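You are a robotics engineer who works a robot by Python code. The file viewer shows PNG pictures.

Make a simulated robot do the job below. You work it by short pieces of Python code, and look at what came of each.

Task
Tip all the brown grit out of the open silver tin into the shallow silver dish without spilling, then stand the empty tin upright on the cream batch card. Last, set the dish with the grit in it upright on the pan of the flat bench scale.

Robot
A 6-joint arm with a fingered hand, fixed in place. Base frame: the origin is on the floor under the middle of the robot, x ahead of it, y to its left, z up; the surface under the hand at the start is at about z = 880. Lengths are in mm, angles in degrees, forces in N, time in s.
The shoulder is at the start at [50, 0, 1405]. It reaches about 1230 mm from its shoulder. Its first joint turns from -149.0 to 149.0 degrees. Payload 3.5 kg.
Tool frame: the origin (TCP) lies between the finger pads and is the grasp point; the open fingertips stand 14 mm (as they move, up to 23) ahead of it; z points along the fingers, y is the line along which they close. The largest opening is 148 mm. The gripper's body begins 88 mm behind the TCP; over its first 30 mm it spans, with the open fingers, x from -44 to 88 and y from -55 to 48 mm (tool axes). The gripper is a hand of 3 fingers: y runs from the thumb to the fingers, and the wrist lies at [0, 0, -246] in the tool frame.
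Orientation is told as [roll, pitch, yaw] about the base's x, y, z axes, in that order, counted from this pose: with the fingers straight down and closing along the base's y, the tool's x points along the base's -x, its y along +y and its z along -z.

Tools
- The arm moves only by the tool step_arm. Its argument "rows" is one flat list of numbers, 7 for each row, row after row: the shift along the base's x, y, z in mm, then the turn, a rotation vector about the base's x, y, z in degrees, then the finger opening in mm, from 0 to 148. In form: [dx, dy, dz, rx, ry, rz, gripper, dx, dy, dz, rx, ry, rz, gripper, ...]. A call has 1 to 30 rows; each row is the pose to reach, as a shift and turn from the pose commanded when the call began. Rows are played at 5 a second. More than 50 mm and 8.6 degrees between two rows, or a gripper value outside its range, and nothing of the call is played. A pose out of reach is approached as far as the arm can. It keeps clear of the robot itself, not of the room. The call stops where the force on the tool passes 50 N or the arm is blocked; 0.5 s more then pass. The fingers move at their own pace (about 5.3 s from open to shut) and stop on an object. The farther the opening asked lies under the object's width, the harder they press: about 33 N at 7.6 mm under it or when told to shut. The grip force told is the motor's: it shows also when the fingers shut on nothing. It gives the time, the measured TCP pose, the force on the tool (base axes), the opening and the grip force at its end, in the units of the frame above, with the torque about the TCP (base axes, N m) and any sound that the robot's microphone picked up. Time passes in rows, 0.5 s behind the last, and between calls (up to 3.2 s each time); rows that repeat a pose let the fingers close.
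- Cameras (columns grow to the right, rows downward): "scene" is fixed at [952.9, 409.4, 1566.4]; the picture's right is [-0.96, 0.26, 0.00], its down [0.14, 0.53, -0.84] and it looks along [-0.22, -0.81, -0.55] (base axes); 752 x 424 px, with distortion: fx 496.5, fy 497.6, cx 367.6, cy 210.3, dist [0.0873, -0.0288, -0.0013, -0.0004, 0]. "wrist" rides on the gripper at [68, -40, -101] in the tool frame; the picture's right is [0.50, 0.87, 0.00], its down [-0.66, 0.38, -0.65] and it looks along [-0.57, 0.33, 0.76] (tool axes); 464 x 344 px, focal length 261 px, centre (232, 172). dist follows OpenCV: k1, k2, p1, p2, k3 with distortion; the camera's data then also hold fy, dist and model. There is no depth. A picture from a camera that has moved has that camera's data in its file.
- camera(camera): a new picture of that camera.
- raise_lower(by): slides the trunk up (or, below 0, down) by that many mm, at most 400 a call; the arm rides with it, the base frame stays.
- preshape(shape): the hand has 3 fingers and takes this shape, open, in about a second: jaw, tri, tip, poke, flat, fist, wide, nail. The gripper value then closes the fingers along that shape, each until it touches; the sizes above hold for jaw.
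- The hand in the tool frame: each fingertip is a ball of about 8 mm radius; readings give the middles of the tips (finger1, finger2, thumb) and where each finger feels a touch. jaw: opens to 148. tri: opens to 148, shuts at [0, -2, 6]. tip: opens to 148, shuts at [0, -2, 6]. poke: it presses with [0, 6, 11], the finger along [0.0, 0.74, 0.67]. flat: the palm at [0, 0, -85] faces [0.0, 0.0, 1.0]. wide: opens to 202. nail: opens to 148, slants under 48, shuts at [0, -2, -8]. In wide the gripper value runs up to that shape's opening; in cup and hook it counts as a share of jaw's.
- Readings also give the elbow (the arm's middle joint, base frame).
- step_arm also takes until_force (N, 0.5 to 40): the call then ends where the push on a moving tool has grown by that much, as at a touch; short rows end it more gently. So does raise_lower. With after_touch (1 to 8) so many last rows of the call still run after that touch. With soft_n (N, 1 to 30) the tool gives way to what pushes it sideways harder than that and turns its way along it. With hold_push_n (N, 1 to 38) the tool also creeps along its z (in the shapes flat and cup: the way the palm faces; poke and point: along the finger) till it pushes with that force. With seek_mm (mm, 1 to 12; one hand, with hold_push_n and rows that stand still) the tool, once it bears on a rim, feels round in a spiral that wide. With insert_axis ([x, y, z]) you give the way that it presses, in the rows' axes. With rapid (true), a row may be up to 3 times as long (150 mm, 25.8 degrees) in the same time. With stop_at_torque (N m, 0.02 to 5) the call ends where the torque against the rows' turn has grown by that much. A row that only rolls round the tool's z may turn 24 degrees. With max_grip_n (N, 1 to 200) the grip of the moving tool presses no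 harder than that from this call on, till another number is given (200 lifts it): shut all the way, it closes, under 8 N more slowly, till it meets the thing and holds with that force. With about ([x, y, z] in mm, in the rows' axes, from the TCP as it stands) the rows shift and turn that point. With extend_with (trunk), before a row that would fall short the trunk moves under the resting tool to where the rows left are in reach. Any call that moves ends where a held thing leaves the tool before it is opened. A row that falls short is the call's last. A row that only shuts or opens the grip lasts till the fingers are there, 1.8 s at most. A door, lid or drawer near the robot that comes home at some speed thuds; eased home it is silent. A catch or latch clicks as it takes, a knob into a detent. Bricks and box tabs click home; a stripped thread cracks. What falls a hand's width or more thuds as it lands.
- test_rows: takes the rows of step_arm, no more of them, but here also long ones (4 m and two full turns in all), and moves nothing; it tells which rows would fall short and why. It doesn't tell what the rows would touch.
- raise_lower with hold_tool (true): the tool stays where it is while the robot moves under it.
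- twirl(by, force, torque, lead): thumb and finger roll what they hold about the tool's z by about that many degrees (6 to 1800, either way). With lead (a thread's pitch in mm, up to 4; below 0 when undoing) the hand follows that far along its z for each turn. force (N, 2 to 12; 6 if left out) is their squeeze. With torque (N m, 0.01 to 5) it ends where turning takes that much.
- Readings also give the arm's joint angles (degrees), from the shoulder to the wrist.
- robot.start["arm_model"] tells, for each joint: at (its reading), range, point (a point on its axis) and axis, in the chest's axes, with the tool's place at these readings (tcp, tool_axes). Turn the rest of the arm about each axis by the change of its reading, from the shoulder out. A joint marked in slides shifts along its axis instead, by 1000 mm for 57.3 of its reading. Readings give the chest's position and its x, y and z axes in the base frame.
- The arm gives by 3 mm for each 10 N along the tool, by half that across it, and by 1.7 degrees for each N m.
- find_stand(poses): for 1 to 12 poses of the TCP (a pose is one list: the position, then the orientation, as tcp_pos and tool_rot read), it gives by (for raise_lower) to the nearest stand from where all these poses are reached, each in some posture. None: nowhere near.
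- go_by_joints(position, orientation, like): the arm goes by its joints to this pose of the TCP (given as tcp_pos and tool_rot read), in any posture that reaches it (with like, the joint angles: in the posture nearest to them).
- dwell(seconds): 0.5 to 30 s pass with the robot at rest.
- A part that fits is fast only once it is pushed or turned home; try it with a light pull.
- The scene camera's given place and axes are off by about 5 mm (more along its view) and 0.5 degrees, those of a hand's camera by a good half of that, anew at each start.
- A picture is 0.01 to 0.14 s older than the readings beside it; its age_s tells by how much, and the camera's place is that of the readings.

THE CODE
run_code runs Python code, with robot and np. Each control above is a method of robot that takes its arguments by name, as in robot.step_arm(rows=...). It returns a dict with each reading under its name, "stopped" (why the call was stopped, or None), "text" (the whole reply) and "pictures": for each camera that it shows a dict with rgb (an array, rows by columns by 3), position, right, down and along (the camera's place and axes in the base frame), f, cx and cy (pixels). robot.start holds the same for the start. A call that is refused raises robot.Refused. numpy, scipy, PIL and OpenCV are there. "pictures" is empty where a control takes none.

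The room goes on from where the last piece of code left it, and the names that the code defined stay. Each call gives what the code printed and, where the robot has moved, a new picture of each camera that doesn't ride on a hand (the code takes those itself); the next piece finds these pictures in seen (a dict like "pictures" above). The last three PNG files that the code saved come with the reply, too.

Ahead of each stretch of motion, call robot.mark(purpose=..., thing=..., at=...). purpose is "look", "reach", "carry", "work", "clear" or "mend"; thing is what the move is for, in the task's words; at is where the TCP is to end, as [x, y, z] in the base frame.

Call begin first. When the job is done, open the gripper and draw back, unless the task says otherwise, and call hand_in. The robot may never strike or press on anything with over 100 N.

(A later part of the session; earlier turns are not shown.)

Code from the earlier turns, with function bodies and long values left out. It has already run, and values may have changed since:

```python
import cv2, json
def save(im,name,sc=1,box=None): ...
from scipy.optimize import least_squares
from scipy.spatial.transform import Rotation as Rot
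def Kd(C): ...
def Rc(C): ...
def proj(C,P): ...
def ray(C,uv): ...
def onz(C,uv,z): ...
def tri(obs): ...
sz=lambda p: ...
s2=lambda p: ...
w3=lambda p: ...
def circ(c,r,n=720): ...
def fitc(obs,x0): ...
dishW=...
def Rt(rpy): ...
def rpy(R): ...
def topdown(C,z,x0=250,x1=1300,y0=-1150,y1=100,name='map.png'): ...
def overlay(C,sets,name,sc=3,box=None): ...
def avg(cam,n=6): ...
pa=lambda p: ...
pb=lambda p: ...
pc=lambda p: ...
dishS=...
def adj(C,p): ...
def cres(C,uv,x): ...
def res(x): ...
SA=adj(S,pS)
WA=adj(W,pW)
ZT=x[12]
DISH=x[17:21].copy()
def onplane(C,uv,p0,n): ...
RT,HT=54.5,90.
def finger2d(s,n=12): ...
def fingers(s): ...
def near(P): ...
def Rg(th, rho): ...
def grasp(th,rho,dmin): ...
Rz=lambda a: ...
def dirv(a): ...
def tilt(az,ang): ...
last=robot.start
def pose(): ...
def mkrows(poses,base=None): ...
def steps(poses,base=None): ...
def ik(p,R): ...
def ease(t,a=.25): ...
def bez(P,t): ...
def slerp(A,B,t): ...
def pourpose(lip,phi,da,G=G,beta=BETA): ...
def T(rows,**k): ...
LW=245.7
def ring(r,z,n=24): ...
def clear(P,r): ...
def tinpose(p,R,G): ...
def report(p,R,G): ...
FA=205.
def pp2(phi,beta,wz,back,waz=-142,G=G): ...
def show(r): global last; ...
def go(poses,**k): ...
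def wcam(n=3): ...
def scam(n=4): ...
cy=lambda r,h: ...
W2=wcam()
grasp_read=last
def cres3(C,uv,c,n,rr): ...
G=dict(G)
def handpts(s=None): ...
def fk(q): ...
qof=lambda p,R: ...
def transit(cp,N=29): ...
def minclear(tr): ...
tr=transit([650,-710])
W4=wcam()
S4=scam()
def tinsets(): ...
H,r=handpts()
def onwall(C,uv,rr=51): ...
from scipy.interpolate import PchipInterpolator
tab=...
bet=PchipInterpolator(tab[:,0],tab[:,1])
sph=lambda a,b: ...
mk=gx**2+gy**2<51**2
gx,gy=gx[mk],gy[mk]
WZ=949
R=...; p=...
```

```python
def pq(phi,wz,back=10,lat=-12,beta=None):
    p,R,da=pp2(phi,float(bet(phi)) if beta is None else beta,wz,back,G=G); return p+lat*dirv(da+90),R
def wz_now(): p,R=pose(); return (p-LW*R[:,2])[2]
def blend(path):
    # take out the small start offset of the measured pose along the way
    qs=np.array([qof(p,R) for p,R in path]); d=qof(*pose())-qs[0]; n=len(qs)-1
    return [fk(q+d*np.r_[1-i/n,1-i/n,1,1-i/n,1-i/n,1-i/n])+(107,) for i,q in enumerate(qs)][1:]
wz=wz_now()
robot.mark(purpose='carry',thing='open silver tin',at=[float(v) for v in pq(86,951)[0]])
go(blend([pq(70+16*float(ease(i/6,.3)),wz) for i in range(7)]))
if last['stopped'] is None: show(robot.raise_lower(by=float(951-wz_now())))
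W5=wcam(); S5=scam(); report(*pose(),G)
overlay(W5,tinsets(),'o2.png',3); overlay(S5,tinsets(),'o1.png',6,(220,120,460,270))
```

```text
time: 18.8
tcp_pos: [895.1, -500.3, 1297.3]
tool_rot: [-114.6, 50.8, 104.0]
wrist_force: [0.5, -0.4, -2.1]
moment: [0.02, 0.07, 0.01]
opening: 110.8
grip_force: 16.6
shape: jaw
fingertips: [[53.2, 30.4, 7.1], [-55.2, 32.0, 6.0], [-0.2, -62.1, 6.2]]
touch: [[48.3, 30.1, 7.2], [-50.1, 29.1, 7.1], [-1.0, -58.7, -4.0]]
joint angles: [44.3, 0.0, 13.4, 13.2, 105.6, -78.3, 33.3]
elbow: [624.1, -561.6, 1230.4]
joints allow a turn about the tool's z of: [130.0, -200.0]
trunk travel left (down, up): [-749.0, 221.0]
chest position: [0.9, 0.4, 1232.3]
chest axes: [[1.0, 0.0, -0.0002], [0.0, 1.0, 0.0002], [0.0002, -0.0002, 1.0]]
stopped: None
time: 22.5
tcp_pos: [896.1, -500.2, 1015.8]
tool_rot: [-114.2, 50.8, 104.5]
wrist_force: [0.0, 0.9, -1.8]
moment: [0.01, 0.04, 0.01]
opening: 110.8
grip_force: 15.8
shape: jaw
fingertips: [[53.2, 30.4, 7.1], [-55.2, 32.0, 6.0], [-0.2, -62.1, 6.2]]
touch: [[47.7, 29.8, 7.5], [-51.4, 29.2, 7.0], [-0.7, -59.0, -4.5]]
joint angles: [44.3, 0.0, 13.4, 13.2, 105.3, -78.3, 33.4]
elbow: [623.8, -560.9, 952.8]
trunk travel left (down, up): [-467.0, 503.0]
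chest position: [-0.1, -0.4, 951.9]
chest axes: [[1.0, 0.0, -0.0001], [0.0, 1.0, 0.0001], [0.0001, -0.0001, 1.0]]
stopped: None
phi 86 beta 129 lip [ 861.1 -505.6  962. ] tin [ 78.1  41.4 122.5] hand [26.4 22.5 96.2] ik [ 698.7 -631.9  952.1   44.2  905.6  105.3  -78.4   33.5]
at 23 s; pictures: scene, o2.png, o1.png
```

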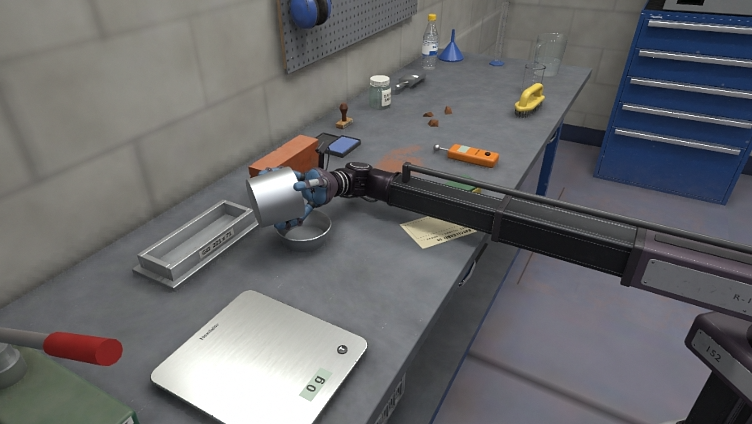

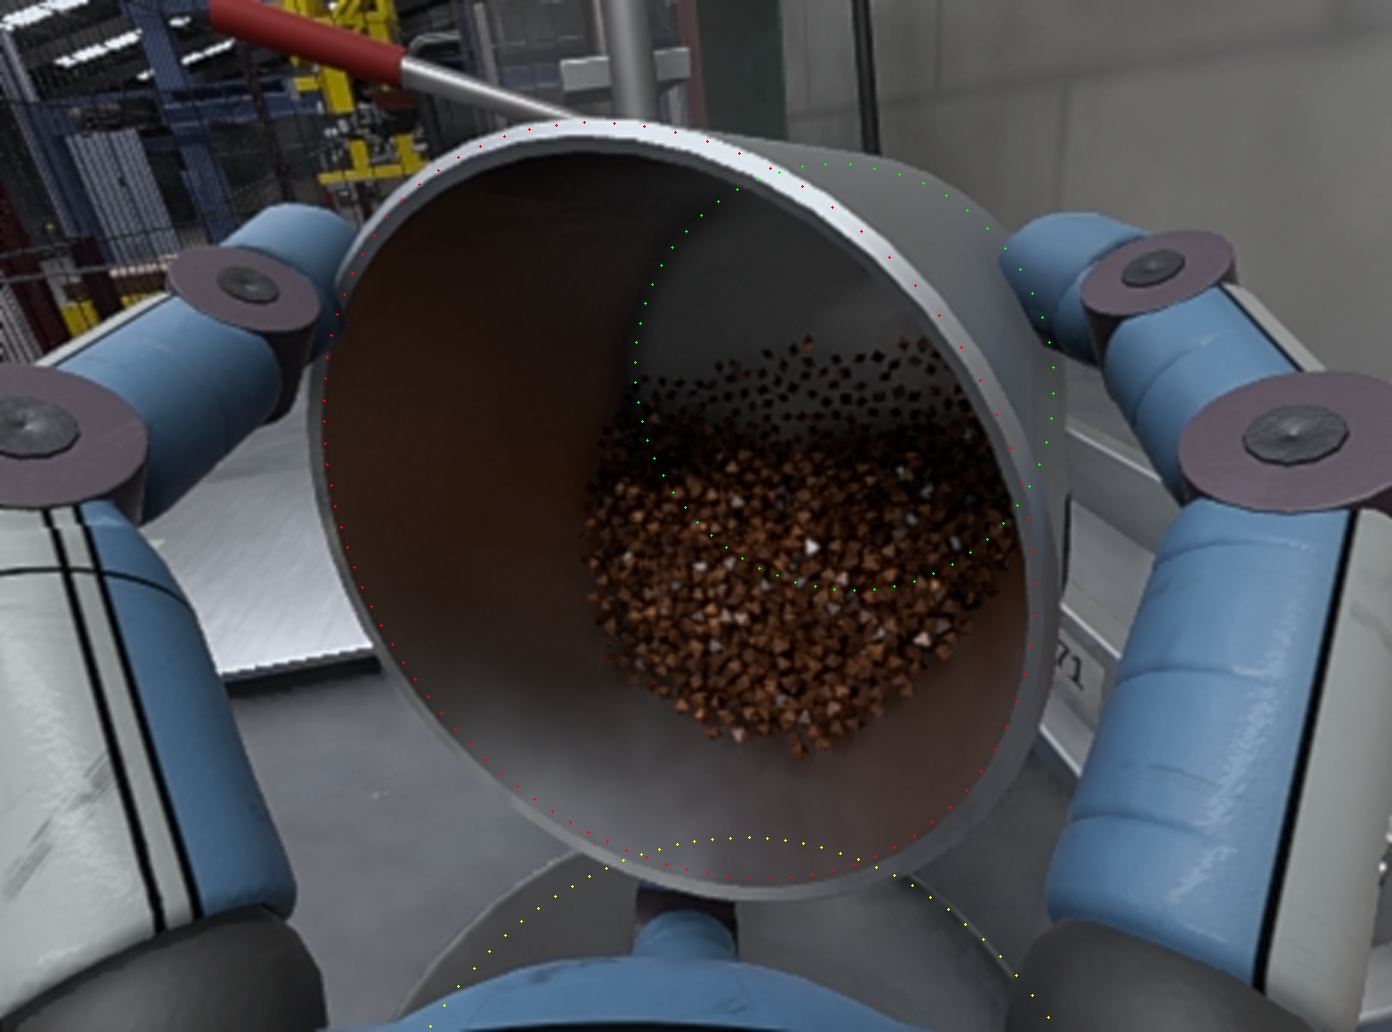

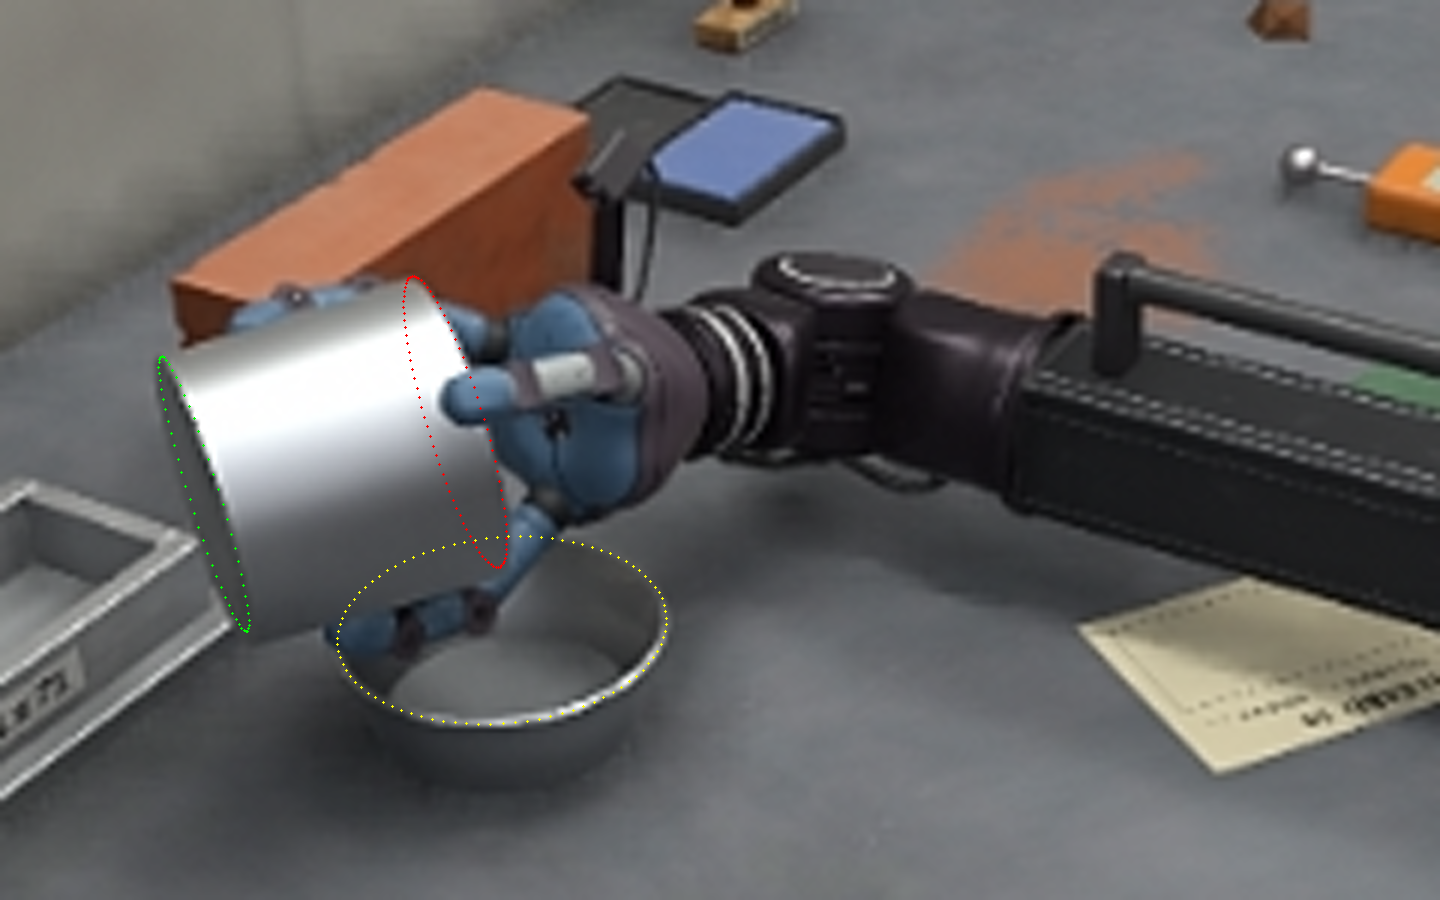

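```python
E=onwall(W5,w3([[600,440],[585,520],[595,610],[630,680],[690,720],[745,742],[805,750],[860,728],[910,690],[965,635],[1000,585]])); print(E)
A=np.c_[np.cos(np.radians(E[:,0])),np.sin(np.radians(E[:,0])),np.ones(len(E))]; k=np.linalg.lstsq(A,E[:,1],rcond=None)[0]
sl=np.hypot(*k[:2])/51; az0=np.degrees(np.arctan2(k[1],k[0])); ti0=np.degrees(np.arctan(sl)); print('surface tilt',ti0,'az',az0,'vol',np.clip(k[2]+sl*gx+87,0,None).sum()/1000)
dW=w3([[400,1015],[430,965],[470,920],[520,883],[580,855],[912,875],[950,908],[1010,975]])
print(fitc([(SA,dishS),(WA,dishW),(W5,dW)],DISH)); print(least_squares(lambda x:cres(W5,dW,np.r_[x,917.5,61.3]),DISH[:2]).x)
tab=np.array([(86,128.6),(90,117),(95,104),(100,94),(105,84),(110,75),(115,66),(120,56),(125,46),(130,38),(135,33),(140,30),(145,28)],float)
bet=PchipInterpolator(tab[:,0],tab[:,1]); wz=wz_now()
for phi in(86,90,93,96,100,105,110,115,120,125,130): report(*pq(phi,wz),G)
H,r=handpts()
n=sph(ti0,az0); rep=86-ti0
for phi in np.arange(86,130.1,.25):
    g=sph(phi,bet(phi)); ang=np.degrees(np.arccos(n@g))
    if ang>rep: ax=np.cross(n,g); n=Rot.from_rotvec(ax/np.linalg.norm(ax)*(ang-rep),degrees=True).apply(n)
    if phi%3==0 and phi>=96:
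        ti=np.degrees(np.arccos(-n[2])); az=np.degrees(np.arctan2(n[1],n[0])); cap=np.clip(87-(51-gx)*np.tan(np.radians(min(ti,89.9))),0,None).sum()/1000
        p,R=pq(phi,wz); c,Rtin=tinpose(p,R,G); o=c+Rtin@(52*dirv(az)); st=np.array([o+Rtin[:,2]*200*t-[0,0,4905*t*t] for t in np.linspace(0,.09,20)])
        gap=(np.linalg.norm(st[:,None]-(H@R.T+p)[None],axis=2)-r).min()
        print(phi,'beta %.0f surf %.0f az %.0f cap %.0f gap %.0f'%(bet(phi),ti,az,cap,gap),o-DISH[:3])
```

```text
[[  47.8  -73.2]
 [  64.4  -56.8]
 [  84.1  -42.3]
 [ 102.2  -33.3]
 [ 119.4  -31.2]
 [ 133.5  -29.5]
 [ 147.7  -28.3]
 [ 158.6  -32.7]
 [ 168.2  -40. ]
 [-179.5  -48.8]
 [-170.4  -56.8]]
surface tilt 46.47381002359619 az 128.4345383027035 vol 117.30592682897323
(array([ 851.2, -516.6,  919.4,   62.5]), np.float64(1.3846900953575696))
[ 854.9 -513. ]
phi 86 beta 129 lip [ 860.1 -507.1  961.7] tin [ 77.8  41.  121.2] hand [26.4 22.6 95.1] ik [ 698.  -633.8  952.1   44.4  906.4  105.3  -78.6   33.3]
phi 90 beta 117 lip [ 860.9 -507.6  953. ] tin [ 75.4  35.9 118.5] hand [ 26.4  17.4 101.2] ik [ 694.2 -637.8  952.1   44.7  906.5  103.7  -79.    21.2]
phi 93 beta 109 lip [ 861.2 -507.8  946.1] tin [ 68.4  31.6 117.2] hand [ 26.4  14.3 104.7] ik [ 691.3 -640.6  952.1   45.   906.4  102.3  -79.5   12.8]
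phi 96 beta 102 lip [ 861.4 -507.9  940.7] tin [ 63.1  28.8 116.6] hand [ 26.5  12.8 106. ] ik [ 688.7 -642.8  952.1   45.2  906.1  101.4  -80.1    5.4]
phi 100 beta 94 lip [ 861.4 -507.9  936.8] tin [ 59.2  28.1 116.6] hand [ 26.5  14.2 107.7] ik [ 685.6 -645.2  952.1   45.4  905.7  100.8  -80.9   -3.2]
phi 105 beta 84 lip [ 861.1 -507.7  932. ] tin [ 54.4  27.3 117.3] hand [ 26.5  12.7 108.9] ik [ 681.5 -648.1  952.1   45.7  904.9  100.   -82.   -14. ]
phi 110 beta 75 lip [ 860.7 -507.4  930.7] tin [ 53.1  28.8 118.6] hand [ 26.5  13.7 103. ] ik [ 677.6 -650.5  952.1   46.   903.9   99.9  -83.1  -23.9]
phi 115 beta 66 lip [ 860.2 -507.1  931.5] tin [ 53.9  29.2 120. ] hand [26.5 15.9 98.8] ik [ 673.6 -652.8  952.1   46.3  902.8  100.2  -84.1  -33.6]
phi 120 beta 56 lip [ 859.3 -506.6  933.4] tin [ 55.7  30.4 121.6] hand [26.5 18.4 95.9] ik [ 669.3 -655.1  952.1   46.6  901.5  100.6  -85.   -43.8]
phi 125 beta 46 lip [ 858.4 -506.2  938.8] tin [ 61.1  34.6 122.6] hand [26.5 15.8 94.8] ik [ 665.1 -657.2  952.1   46.9  900.1  101.7  -85.8  -53.7]
phi 130 beta 38 lip [ 857.5 -505.8  949.9] tin [ 72.3  44.1 123.1] hand [26.4 20.7 95.4] ik [ 661.9 -658.6  952.1   47.1  899.   104.2  -86.4  -61.6]
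96.0 beta 102 surf 61 az 122 cap 136 gap 15 [ 9.8 -5.  30.2]
99.0 beta 96 surf 66 az 118 cap 103 gap 18 [ 9.5 -7.  28. ]
102.0 beta 90 surf 71 az 114 cap 74 gap 20 [ 9.2 -8.8 25.5]
105.0 beta 84 surf 75 az 110 cap 49 gap 23 [  8.9 -10.2  23.5]
108.0 beta 79 surf 79 az 106 cap 30 gap 26 [  8.6 -11.2  22.8]
111.0 beta 73 surf 83 az 102 cap 14 gap 29 [  8.4 -12.1  23. ]
114.0 beta 68 surf 87 az 98 cap 3 gap 32 [  8.2 -13.   23.9]
117.0 beta 62 surf 92 az 94 cap 0 gap 35 [  8.1 -13.9  25. ]
120.0 beta 56 surf 96 az 89 cap 0 gap 39 [  8.1 -15.   26.7]
123.0 beta 50 surf 100 az 85 cap 0 gap 43 [  8.1 -16.   29.7]
126.0 beta 44 surf 103 az 80 cap 0 gap 46 [  8.2 -17.   34.6]
129.0 beta 39 surf 107 az 77 cap 0 gap 49 [  8.2 -17.8  41.3]
at 23 s; pictures: none, as the robot has not moved
```

```python
DISH=np.array([852.7,-518,918,62.])
phis=np.r_[86,86.6,88,90,92,94,95.6,96.8,np.arange(97.6,106.1,.6)]
path=blend([pq(f,wz,10,-12-3*min(1,(f-86)/10)) for f in phis]); print(minclear(path),steps(path).max(0))
robot.mark(purpose='work',thing='tip the brown grit from the tin into the dish',at=[float(v) for v in pq(126,wz,10,-15)[0]])
go(path)
W6=wcam(1); S6=scam(); report(*pose(),G)
overlay(W6,tinsets(),'o2.png',3); save(S6['rgb'],'o1.png',8,(230,140,400,270))
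```

```text
[26.4 10.7 97. ] [4.  6.2]
time: 27.5
tcp_pos: [875.7, -500.5, 993.7]
tool_rot: [123.4, 72.2, -21.7]
wrist_force: [-0.3, 0.9, -1.7]
moment: [0.06, 0.05, 0.01]
opening: 109.3
grip_force: 10.3
shape: jaw
fingertips: [[53.1, 29.7, 6.0], [-55.3, 30.1, 5.7], [0.6, -64.8, 6.5]]
touch: [[48.3, 27.6, 7.0], [-51.3, 28.6, 6.9], [-1.6, -59.6, -3.6]]
joint angles: [45.6, 0.0, 13.3, 13.1, 99.9, -82.0, -16.5]
elbow: [611.2, -572.5, 951.7]
joints allow a turn about the tool's z of: [180.0, -150.0]
trunk travel left (down, up): [-467.0, 503.0]
chest position: [-0.1, -0.5, 952.0]
chest axes: [[1.0, 0.0, -0.0002], [0.0, 1.0, 0.0002], [0.0002, -0.0002, 1.0]]
stopped: None
phi 106 beta 82 lip [ 860.9 -502.9  931.3] tin [ 53.6  25.4 122.3] hand [ 26.7  10.6 111.9] ik [ 680.2 -643.5  952.4   45.6  900.7   99.8  -81.9  -16.4]
at 28 s; pictures: scene, o2.png, o1.png
```

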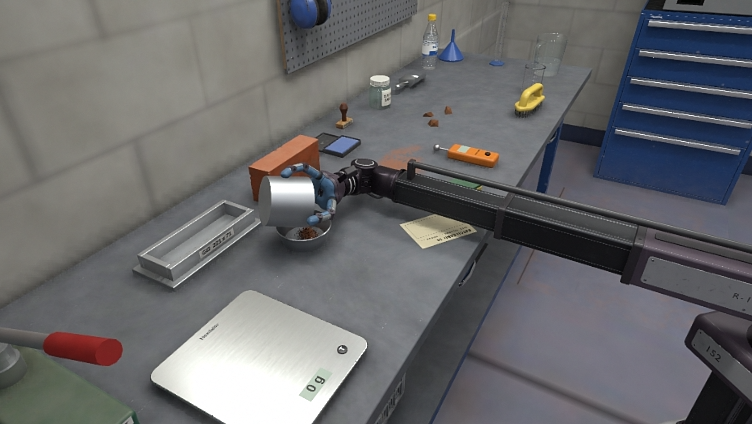

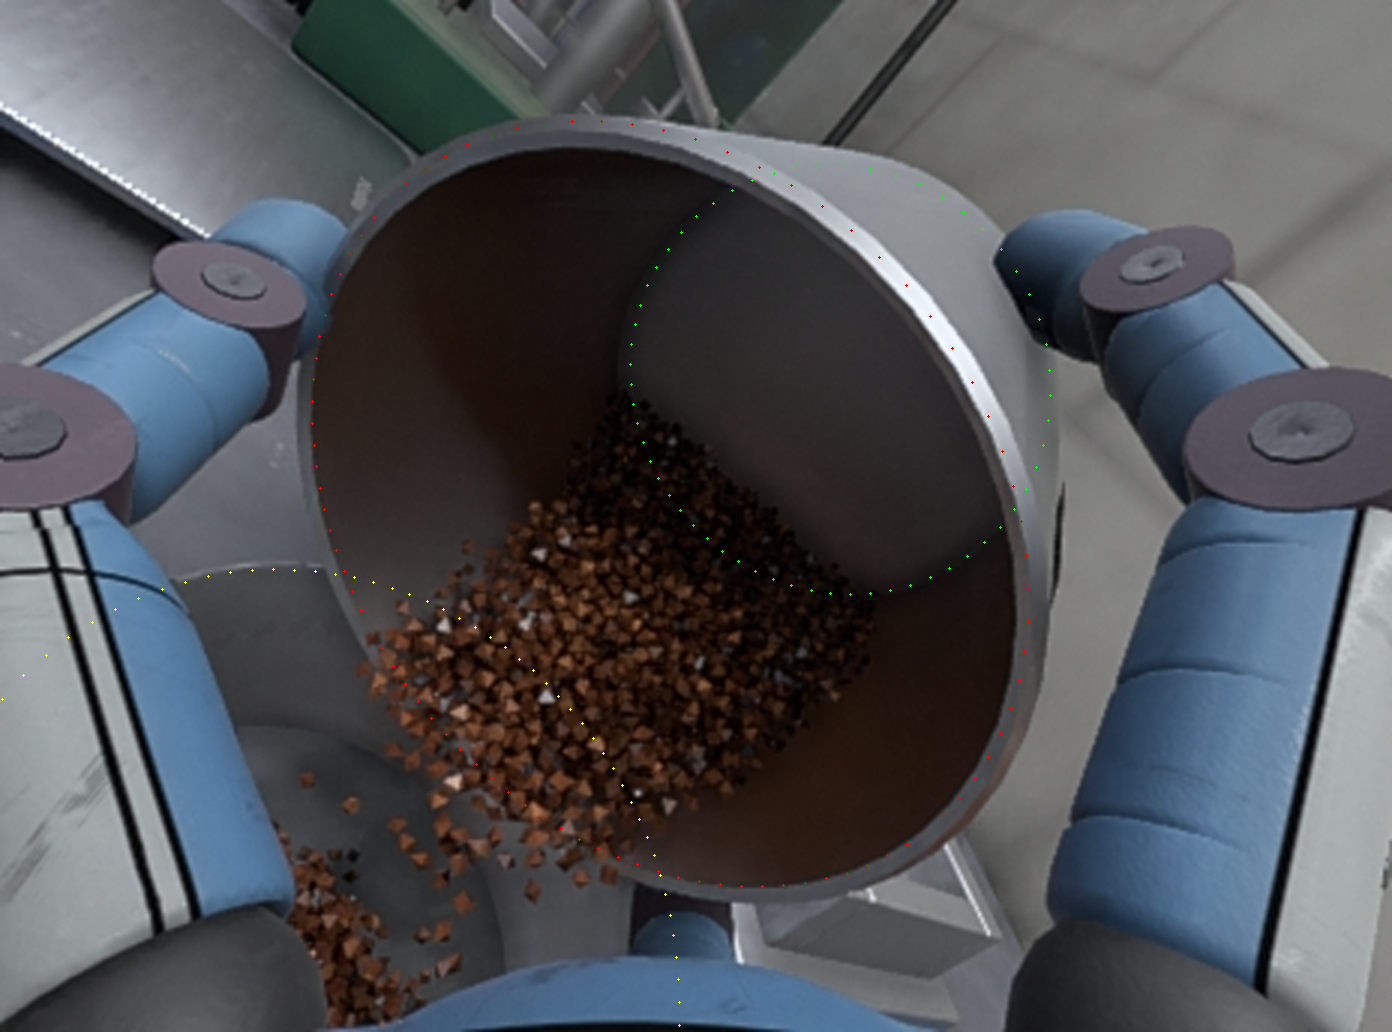

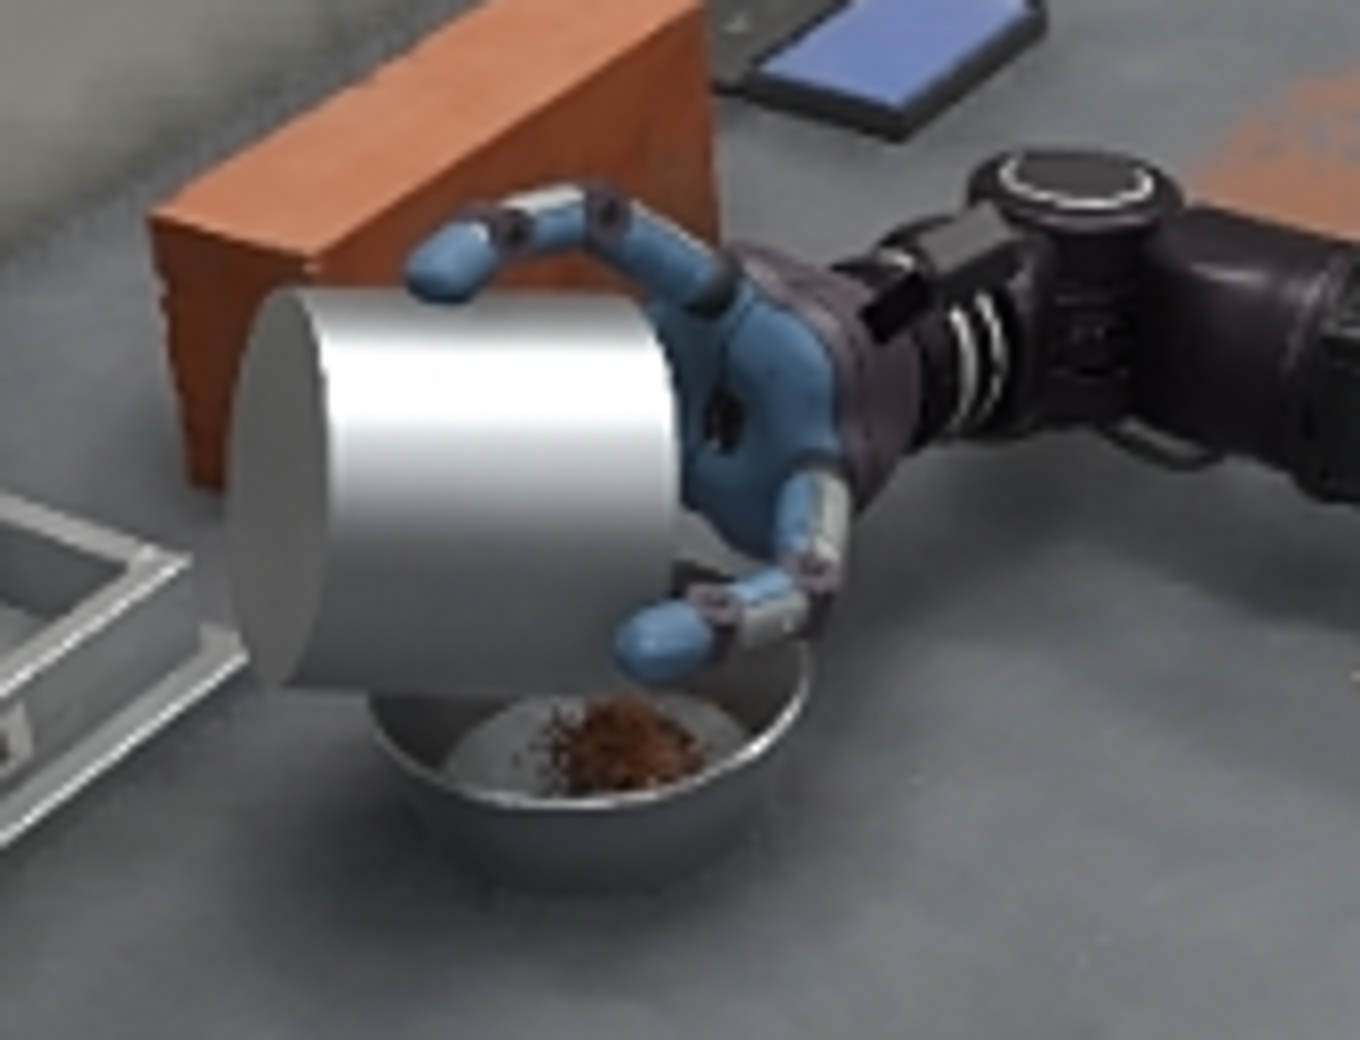

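```python
phis=np.r_[np.arange(106,118,.6),np.arange(118,126.1,.9)]
path=[(p,R,104) for p,R,g in blend([pq(f,wz,10+2*min(1,(f-106)/4),-15+13*min(1,(f-106)/4)) for f in phis])]; print(len(path),minclear(path),steps(path).max(0))
go(path)
W7=wcam(1); S7=scam(); report(*pose(),G)
overlay(W7,tinsets(),'o2.png',3); save(S7['rgb'],'o1.png',8,(230,140,400,270))
```

```text
28 [26.7 10.6 86.7] [1.9 1.8]
time: 36.7
tcp_pos: [856.6, -512.4, 1002.3]
tool_rot: [104.6, 36.2, -42.1]
wrist_force: [0.6, -0.9, -0.2]
moment: [0.0, -0.01, 0.02]
opening: 108.9
grip_force: 15.7
shape: jaw
fingertips: [[53.1, 29.7, 6.0], [-55.4, 29.9, 6.1], [0.0, -63.3, 6.4]]
touch: [[48.3, 29.2, 7.5], [-51.1, 28.1, 7.7], [-0.9, -59.6, -4.2]]
joint angles: [47.0, 0.0, 13.5, 13.3, 101.7, -86.2, -53.7]
elbow: [601.9, -588.7, 951.2]
joints allow a turn about the tool's z of: [220.0, -110.0]
trunk travel left (down, up): [-467.0, 503.0]
chest position: [-0.2, -0.4, 952.3]
chest axes: [[1.0, 0.0, 0.0], [0.0, 1.0, 0.0001], [0.0, -0.0001, 1.0]]
stopped: None
phi 125 beta 46 lip [ 862.6 -512.2  939.1] tin [ 61.5  38.4 115.5] hand [26.6 16.5 87.3] ik [ 670.1 -664.3  952.3   47.   908.7  101.8  -86.2  -53.7]
at 37 s; pictures: scene, o2.png, o1.png
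```

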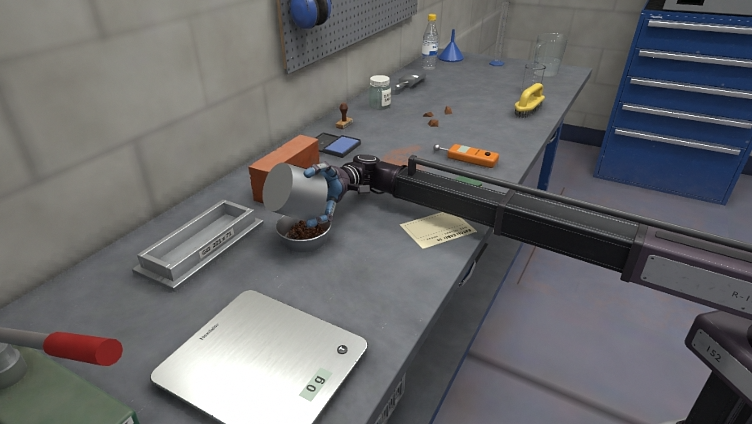

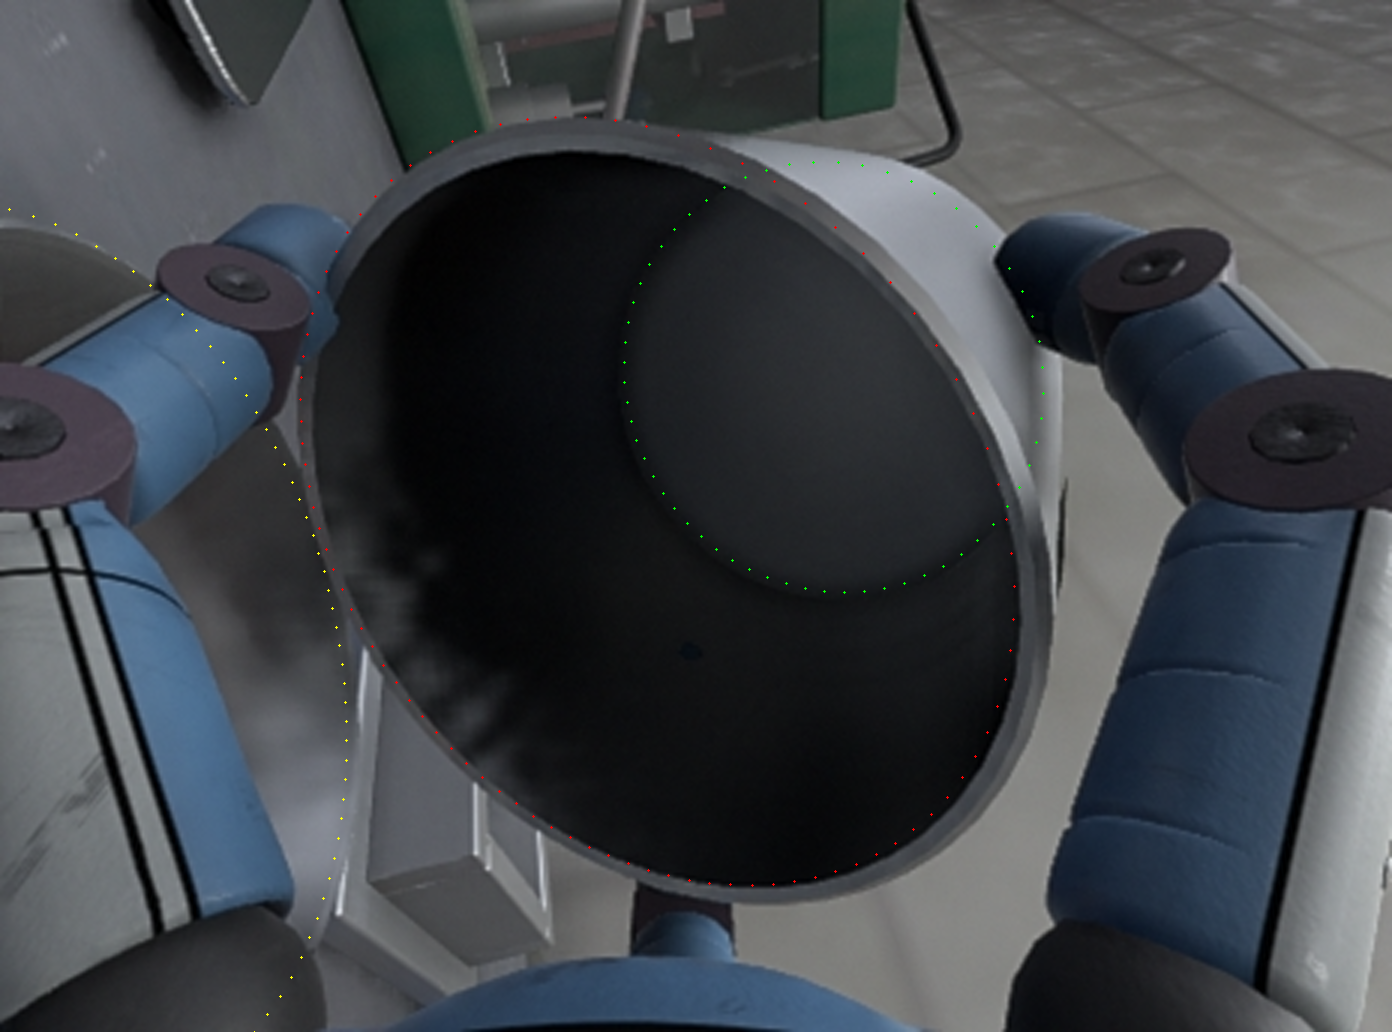

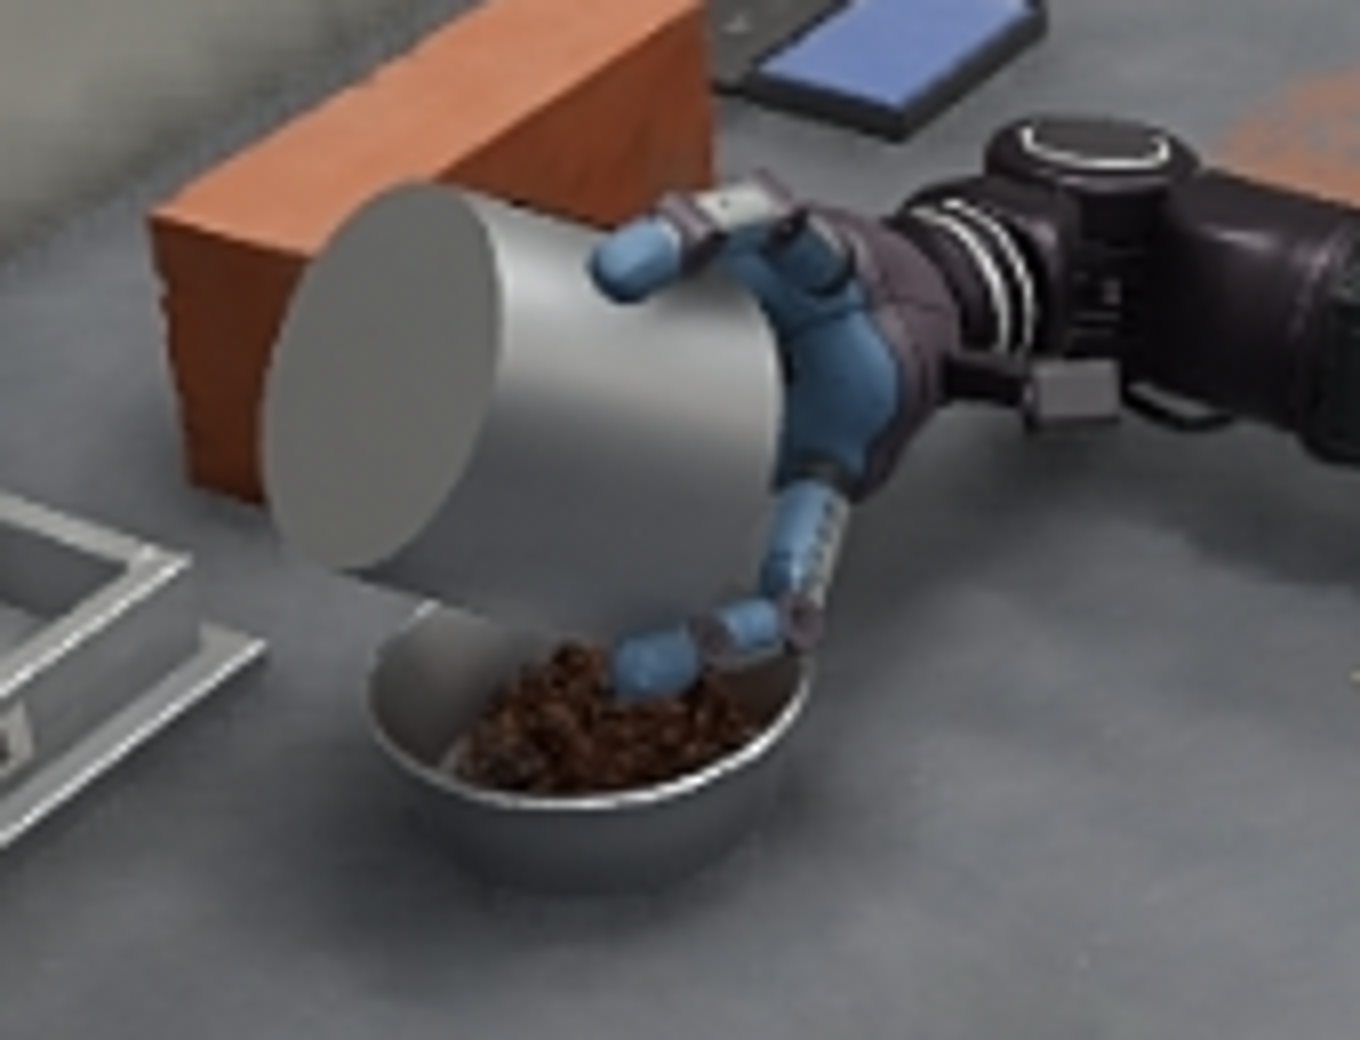

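```python
W7=wcam(5); save(255*np.clip(W7['rgb']/130,0,1)**.6,'o2.png',3)
CARDC=onz(SA,sz([[897,598],[1038,745],[1362,638],[1210,505]]),ZT); CARD=CARDC.mean(0); print(CARD)
FC=200.; RC=Rz(FC)@G['R']; PC=np.r_[CARD[:2],969.5]+Rz(FC)@G['t']; print(PC,ik(PC,RC))
def swing(qa,qb,N,g,a=.25):
    qb=qb.copy(); qb[2]=qa[2]; return [fk(qa+(qb-qa)*float(ease(i/N,a)))+(g,) for i in range(1,N+1)]
qa=qof(*pose()); qa[2]=1230; tr=swing(qa,qof(PC,RC),22,104); print(minclear(tr),steps(tr,fk(qa)).max(0))
for p,R,g in tr[1::3]: report(p,R,G)
```

```text
[ 541.5 -477.3  877.6]
[ 540.2 -476.1  937.9] [ 658.1 -433.3 1149.2   35.5  746.7  -26.1 -106.8  -59.2]
[ 34.7  66.6 222.8] [36.9  8. ]
phi 123 beta 44 lip [ 859.5 -504.2 1204.8] tin [327.2 289.  263. ] hand [304.3 280.9 248.2] ik [ 669.8 -659.2 1230.    46.8  904.8   98.9  -86.7  -53.8]
phi 109 beta 37 lip [ 835.9 -471.1 1142.9] tin [265.3 224.1 241.4] hand [264.4 224.  242.6] ik [ 668.4 -632.5 1230.    45.6  884.6   84.2  -89.   -54.4]
phi 87 beta 31 lip [ 778.  -447.1 1058.5] tin [176.1 141.3 234.1] hand [175.8 150.9 222.9] ik [ 666.3 -590.8 1230.    43.8  853.7   61.1  -92.8  -55.4]
phi 64 beta 27 lip [ 702.1 -451.  1002.1] tin [ 85.1  72.3 252.5] hand [115.   97.7 232. ] ik [ 664.1 -548.8 1230.    41.8  823.6   37.9  -96.5  -56.4]
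phi 41 beta 25 lip [ 620.9 -473.1  984.4] tin [ 38.6  82.7 285.8] hand [ 90.2  92.6 262.4] ik [ 661.9 -506.8 1230.    39.6  794.5   14.6 -100.3  -57.4]
phi 18 beta 25 lip [ 547.6 -500.2 1007.8] tin [ 44.4 144.1 322.1] hand [ 85.  153.8 297.3] ik [ 659.8 -465.1 1230.    37.3  766.9   -8.5 -104.   -58.4]
phi 3 beta 25 lip [ 509.3 -514.  1042.3] tin [ 74.8 192.  341.8] hand [103.7 199.8 318.2] ik [ 658.4 -438.4 1230.    35.8  749.9  -23.2 -106.4  -59. ]
at 37 s; pictures: o2.png
```

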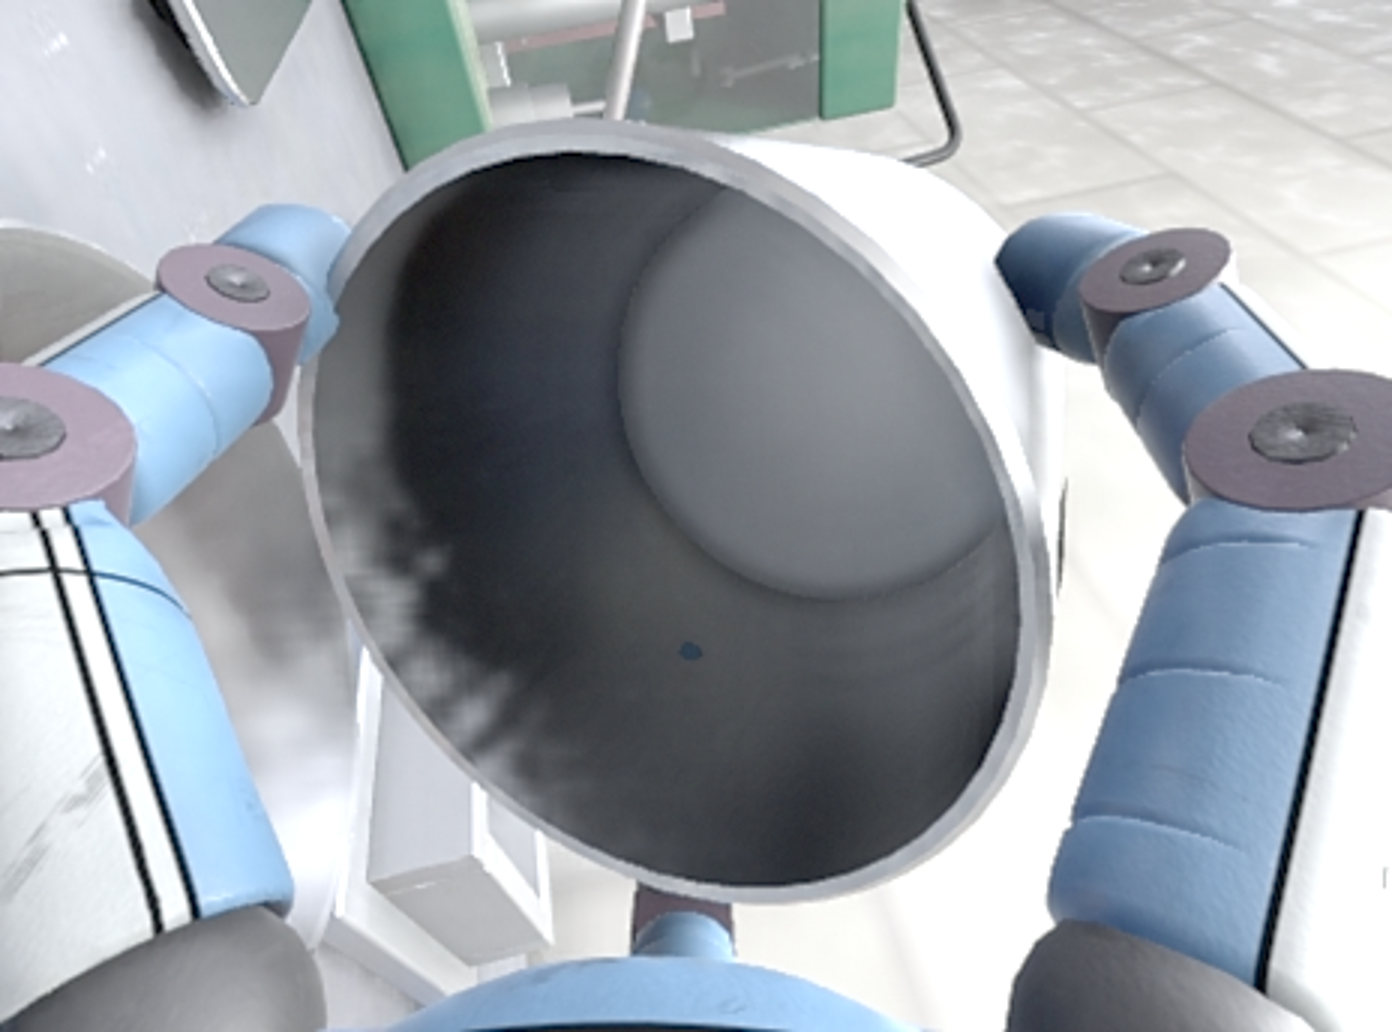

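```python
from scipy.ndimage import map_coordinates, gaussian_filter
def refine(im,pts,sign=1,w=2.5,n=80):
    el=cv2.fitEllipse(pts.astype(np.float32)); t=np.linspace(0,2*np.pi,n,endpoint=False); a=np.radians(el[2]); M=np.array([[np.cos(a),-np.sin(a)],[np.sin(a),np.cos(a)]])
    P=np.c_[el[1][0]/2*np.cos(t),el[1][1]/2*np.sin(t)]@M.T+el[0]; Nn=np.c_[np.cos(t)/el[1][0],np.sin(t)/el[1][1]]@M.T; Nn/=np.linalg.norm(Nn,axis=1)[:,None]
    g=gaussian_filter(np.log(np.asarray(im,float)[...,2]+15),.5); s=np.arange(-w,w,.1); out=[]
    for p_,n_ in zip(P,Nn):
        q=p_+s[:,None]*n_; d=sign*np.gradient(map_coordinates(g,[q[:,1],q[:,0]],order=3)); k=d.argmax()
        if 0<k<len(s)-1 and d[k]>.008: out.append(q[k])
    return np.array(out)
e7=refine(W7['rgb'],w3([(315,420),(335,310),(400,222),(480,170),(580,152),(680,168),(770,212),(870,300),(950,400),(1000,500),(1020,620),(1000,730),(950,805),(870,865),(760,886),(660,872),(560,828),(460,748),(385,650),(335,535)]))
e2=refine(W2['rgb'],w3([(320,400),(335,298),(400,205),(480,152),(580,135),(680,152),(770,200),(870,285),(950,390),(995,490),(1012,610),(992,725),(945,795),(865,857),(760,879),(660,866),(560,822),(460,742),(390,645),(340,530)]))
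F={}
for k,e in(('2',e2),('7',e7)):
    o=least_squares(lambda x:cres3(W2,e,x[:3],np.r_[x[3:],1],51.5),[670,-690,969,0,0],loss='soft_l1',f_scale=.5); F[k]=o.x; print(len(e),o.x[:3],np.degrees(o.x[3:]),np.std(o.fun))
```

```text
80 [ 670.4 -691.   969.5] [ 0.1 -0.7] 0.3655094048546469
76 [ 672.2 -691.   969.8] [1.2 0.7] 0.3463691805606894
at 37 s; pictures: none, as the robot has not moved
```

```python
pg,Rgr=np.array(grasp_read['tcp_pos']),Rt(grasp_read['tool_rot'])
dn=np.r_[F['7'][3:]-F['2'][3:],1]; dn/=np.linalg.norm(dn); Rtin=Rot.from_rotvec(np.cross([0,0,1.],dn)).as_matrix()@Rz(FA)
G0=dict(G); G['R']=Rtin.T@Rgr; G['t']=Rtin.T@(pg-F['7'][:3])
RC=Rz(FC)@G['R']; PC=np.r_[CARD[:2],969.8]+Rz(FC)@G['t']; print(PC,rpy(RC),ik(PC,RC))
robot.mark(purpose='carry',thing='empty tin to the cream batch card',at=[float(v) for v in PC])
show(robot.raise_lower(by=float(1226-wz_now())))
assert last['stopped'] is None
tr=swing(qof(*pose()),qof(PC,RC),22,104); print(minclear(tr)); assert minclear(tr).min()>22
go(tr)
W8=wcam(); S8=scam(); report(*pose(),G); print(tinpose(*pose(),G)[0])
edge=lambda C:np.vstack([a+(b-a)*np.linspace(0,1,25)[:,None] for a,b in zip(C,np.roll(C,-1,0))])
overlay(W8,tinsets()+[edge(CARDC)],'o2.png',3); overlay(S8,tinsets(),'o1.png',6,(260,100,500,270))
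```

```text
[ 538.8 -474.9  937.9] [-29.1   0.7 -70.2] [ 652.2 -437.  1152.6   36.   744.   -24.4 -106.4  -59.5]
time: 40.2
tcp_pos: [857.3, -513.2, 1277.3]
tool_rot: [104.8, 36.2, -42.0]
wrist_force: [-0.7, 0.7, -1.5]
moment: [-0.03, 0.02, -0.02]
opening: 108.9
grip_force: 16.2
shape: jaw
fingertips: [[53.1, 29.7, 6.0], [-55.4, 29.9, 6.1], [0.0, -63.3, 6.4]]
touch: [[47.9, 29.2, 6.3], [-50.7, 27.1, 8.0], [-0.7, -60.1, -3.8]]
joint angles: [46.9, 0.0, 13.5, 13.4, 101.8, -86.2, -53.7]
elbow: [602.7, -591.1, 1226.6]
trunk travel left (down, up): [-741.0, 229.0]
chest position: [0.0, -0.4, 1226.5]
chest axes: [[1.0, 0.0, -0.0001], [0.0, 1.0, 0.0001], [0.0001, -0.0001, 1.0]]
stopped: None
[ 32.2  63.6 221. ]
time: 45.1
tcp_pos: [538.7, -472.7, 1011.2]
tool_rot: [-28.9, 0.5, -70.1]
wrist_force: [0.9, -0.1, -1.2]
moment: [-0.04, 0.0, 0.01]
opening: 108.9
grip_force: 16.2
shape: jaw
fingertips: [[52.0, 30.6, 5.9], [-54.8, 31.2, 5.5], [0.0, -63.3, 6.4]]
touch: [[48.6, 29.3, 6.7], [-50.9, 28.7, 7.2], [-0.7, -59.8, -4.6]]
joint angles: [35.9, 0.0, 8.7, 8.6, -24.3, -106.2, -59.5]
elbow: [566.8, -375.6, 1226.9]
joints allow a turn about the tool's z of: [230.0, -110.0]
trunk travel left (down, up): [-741.0, 229.0]
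chest position: [-0.1, -0.2, 1226.4]
chest axes: [[1.0, 0.0, 0.0], [0.0, 1.0, 0.0], [0.0, 0.0, 1.0]]
stopped: None
phi 0 beta -50 lip [ 493.7 -448.2 1042.8] tin [ 75.2 200.2 346.5] hand [101.7 207.  324.9] ik [ 651.  -434.  1226.3   35.8  741.3  -24.3 -106.2  -59.4]
[ 541.2 -475.  1043.1]
at 45 s; pictures: scene, o2.png, o1.png
```

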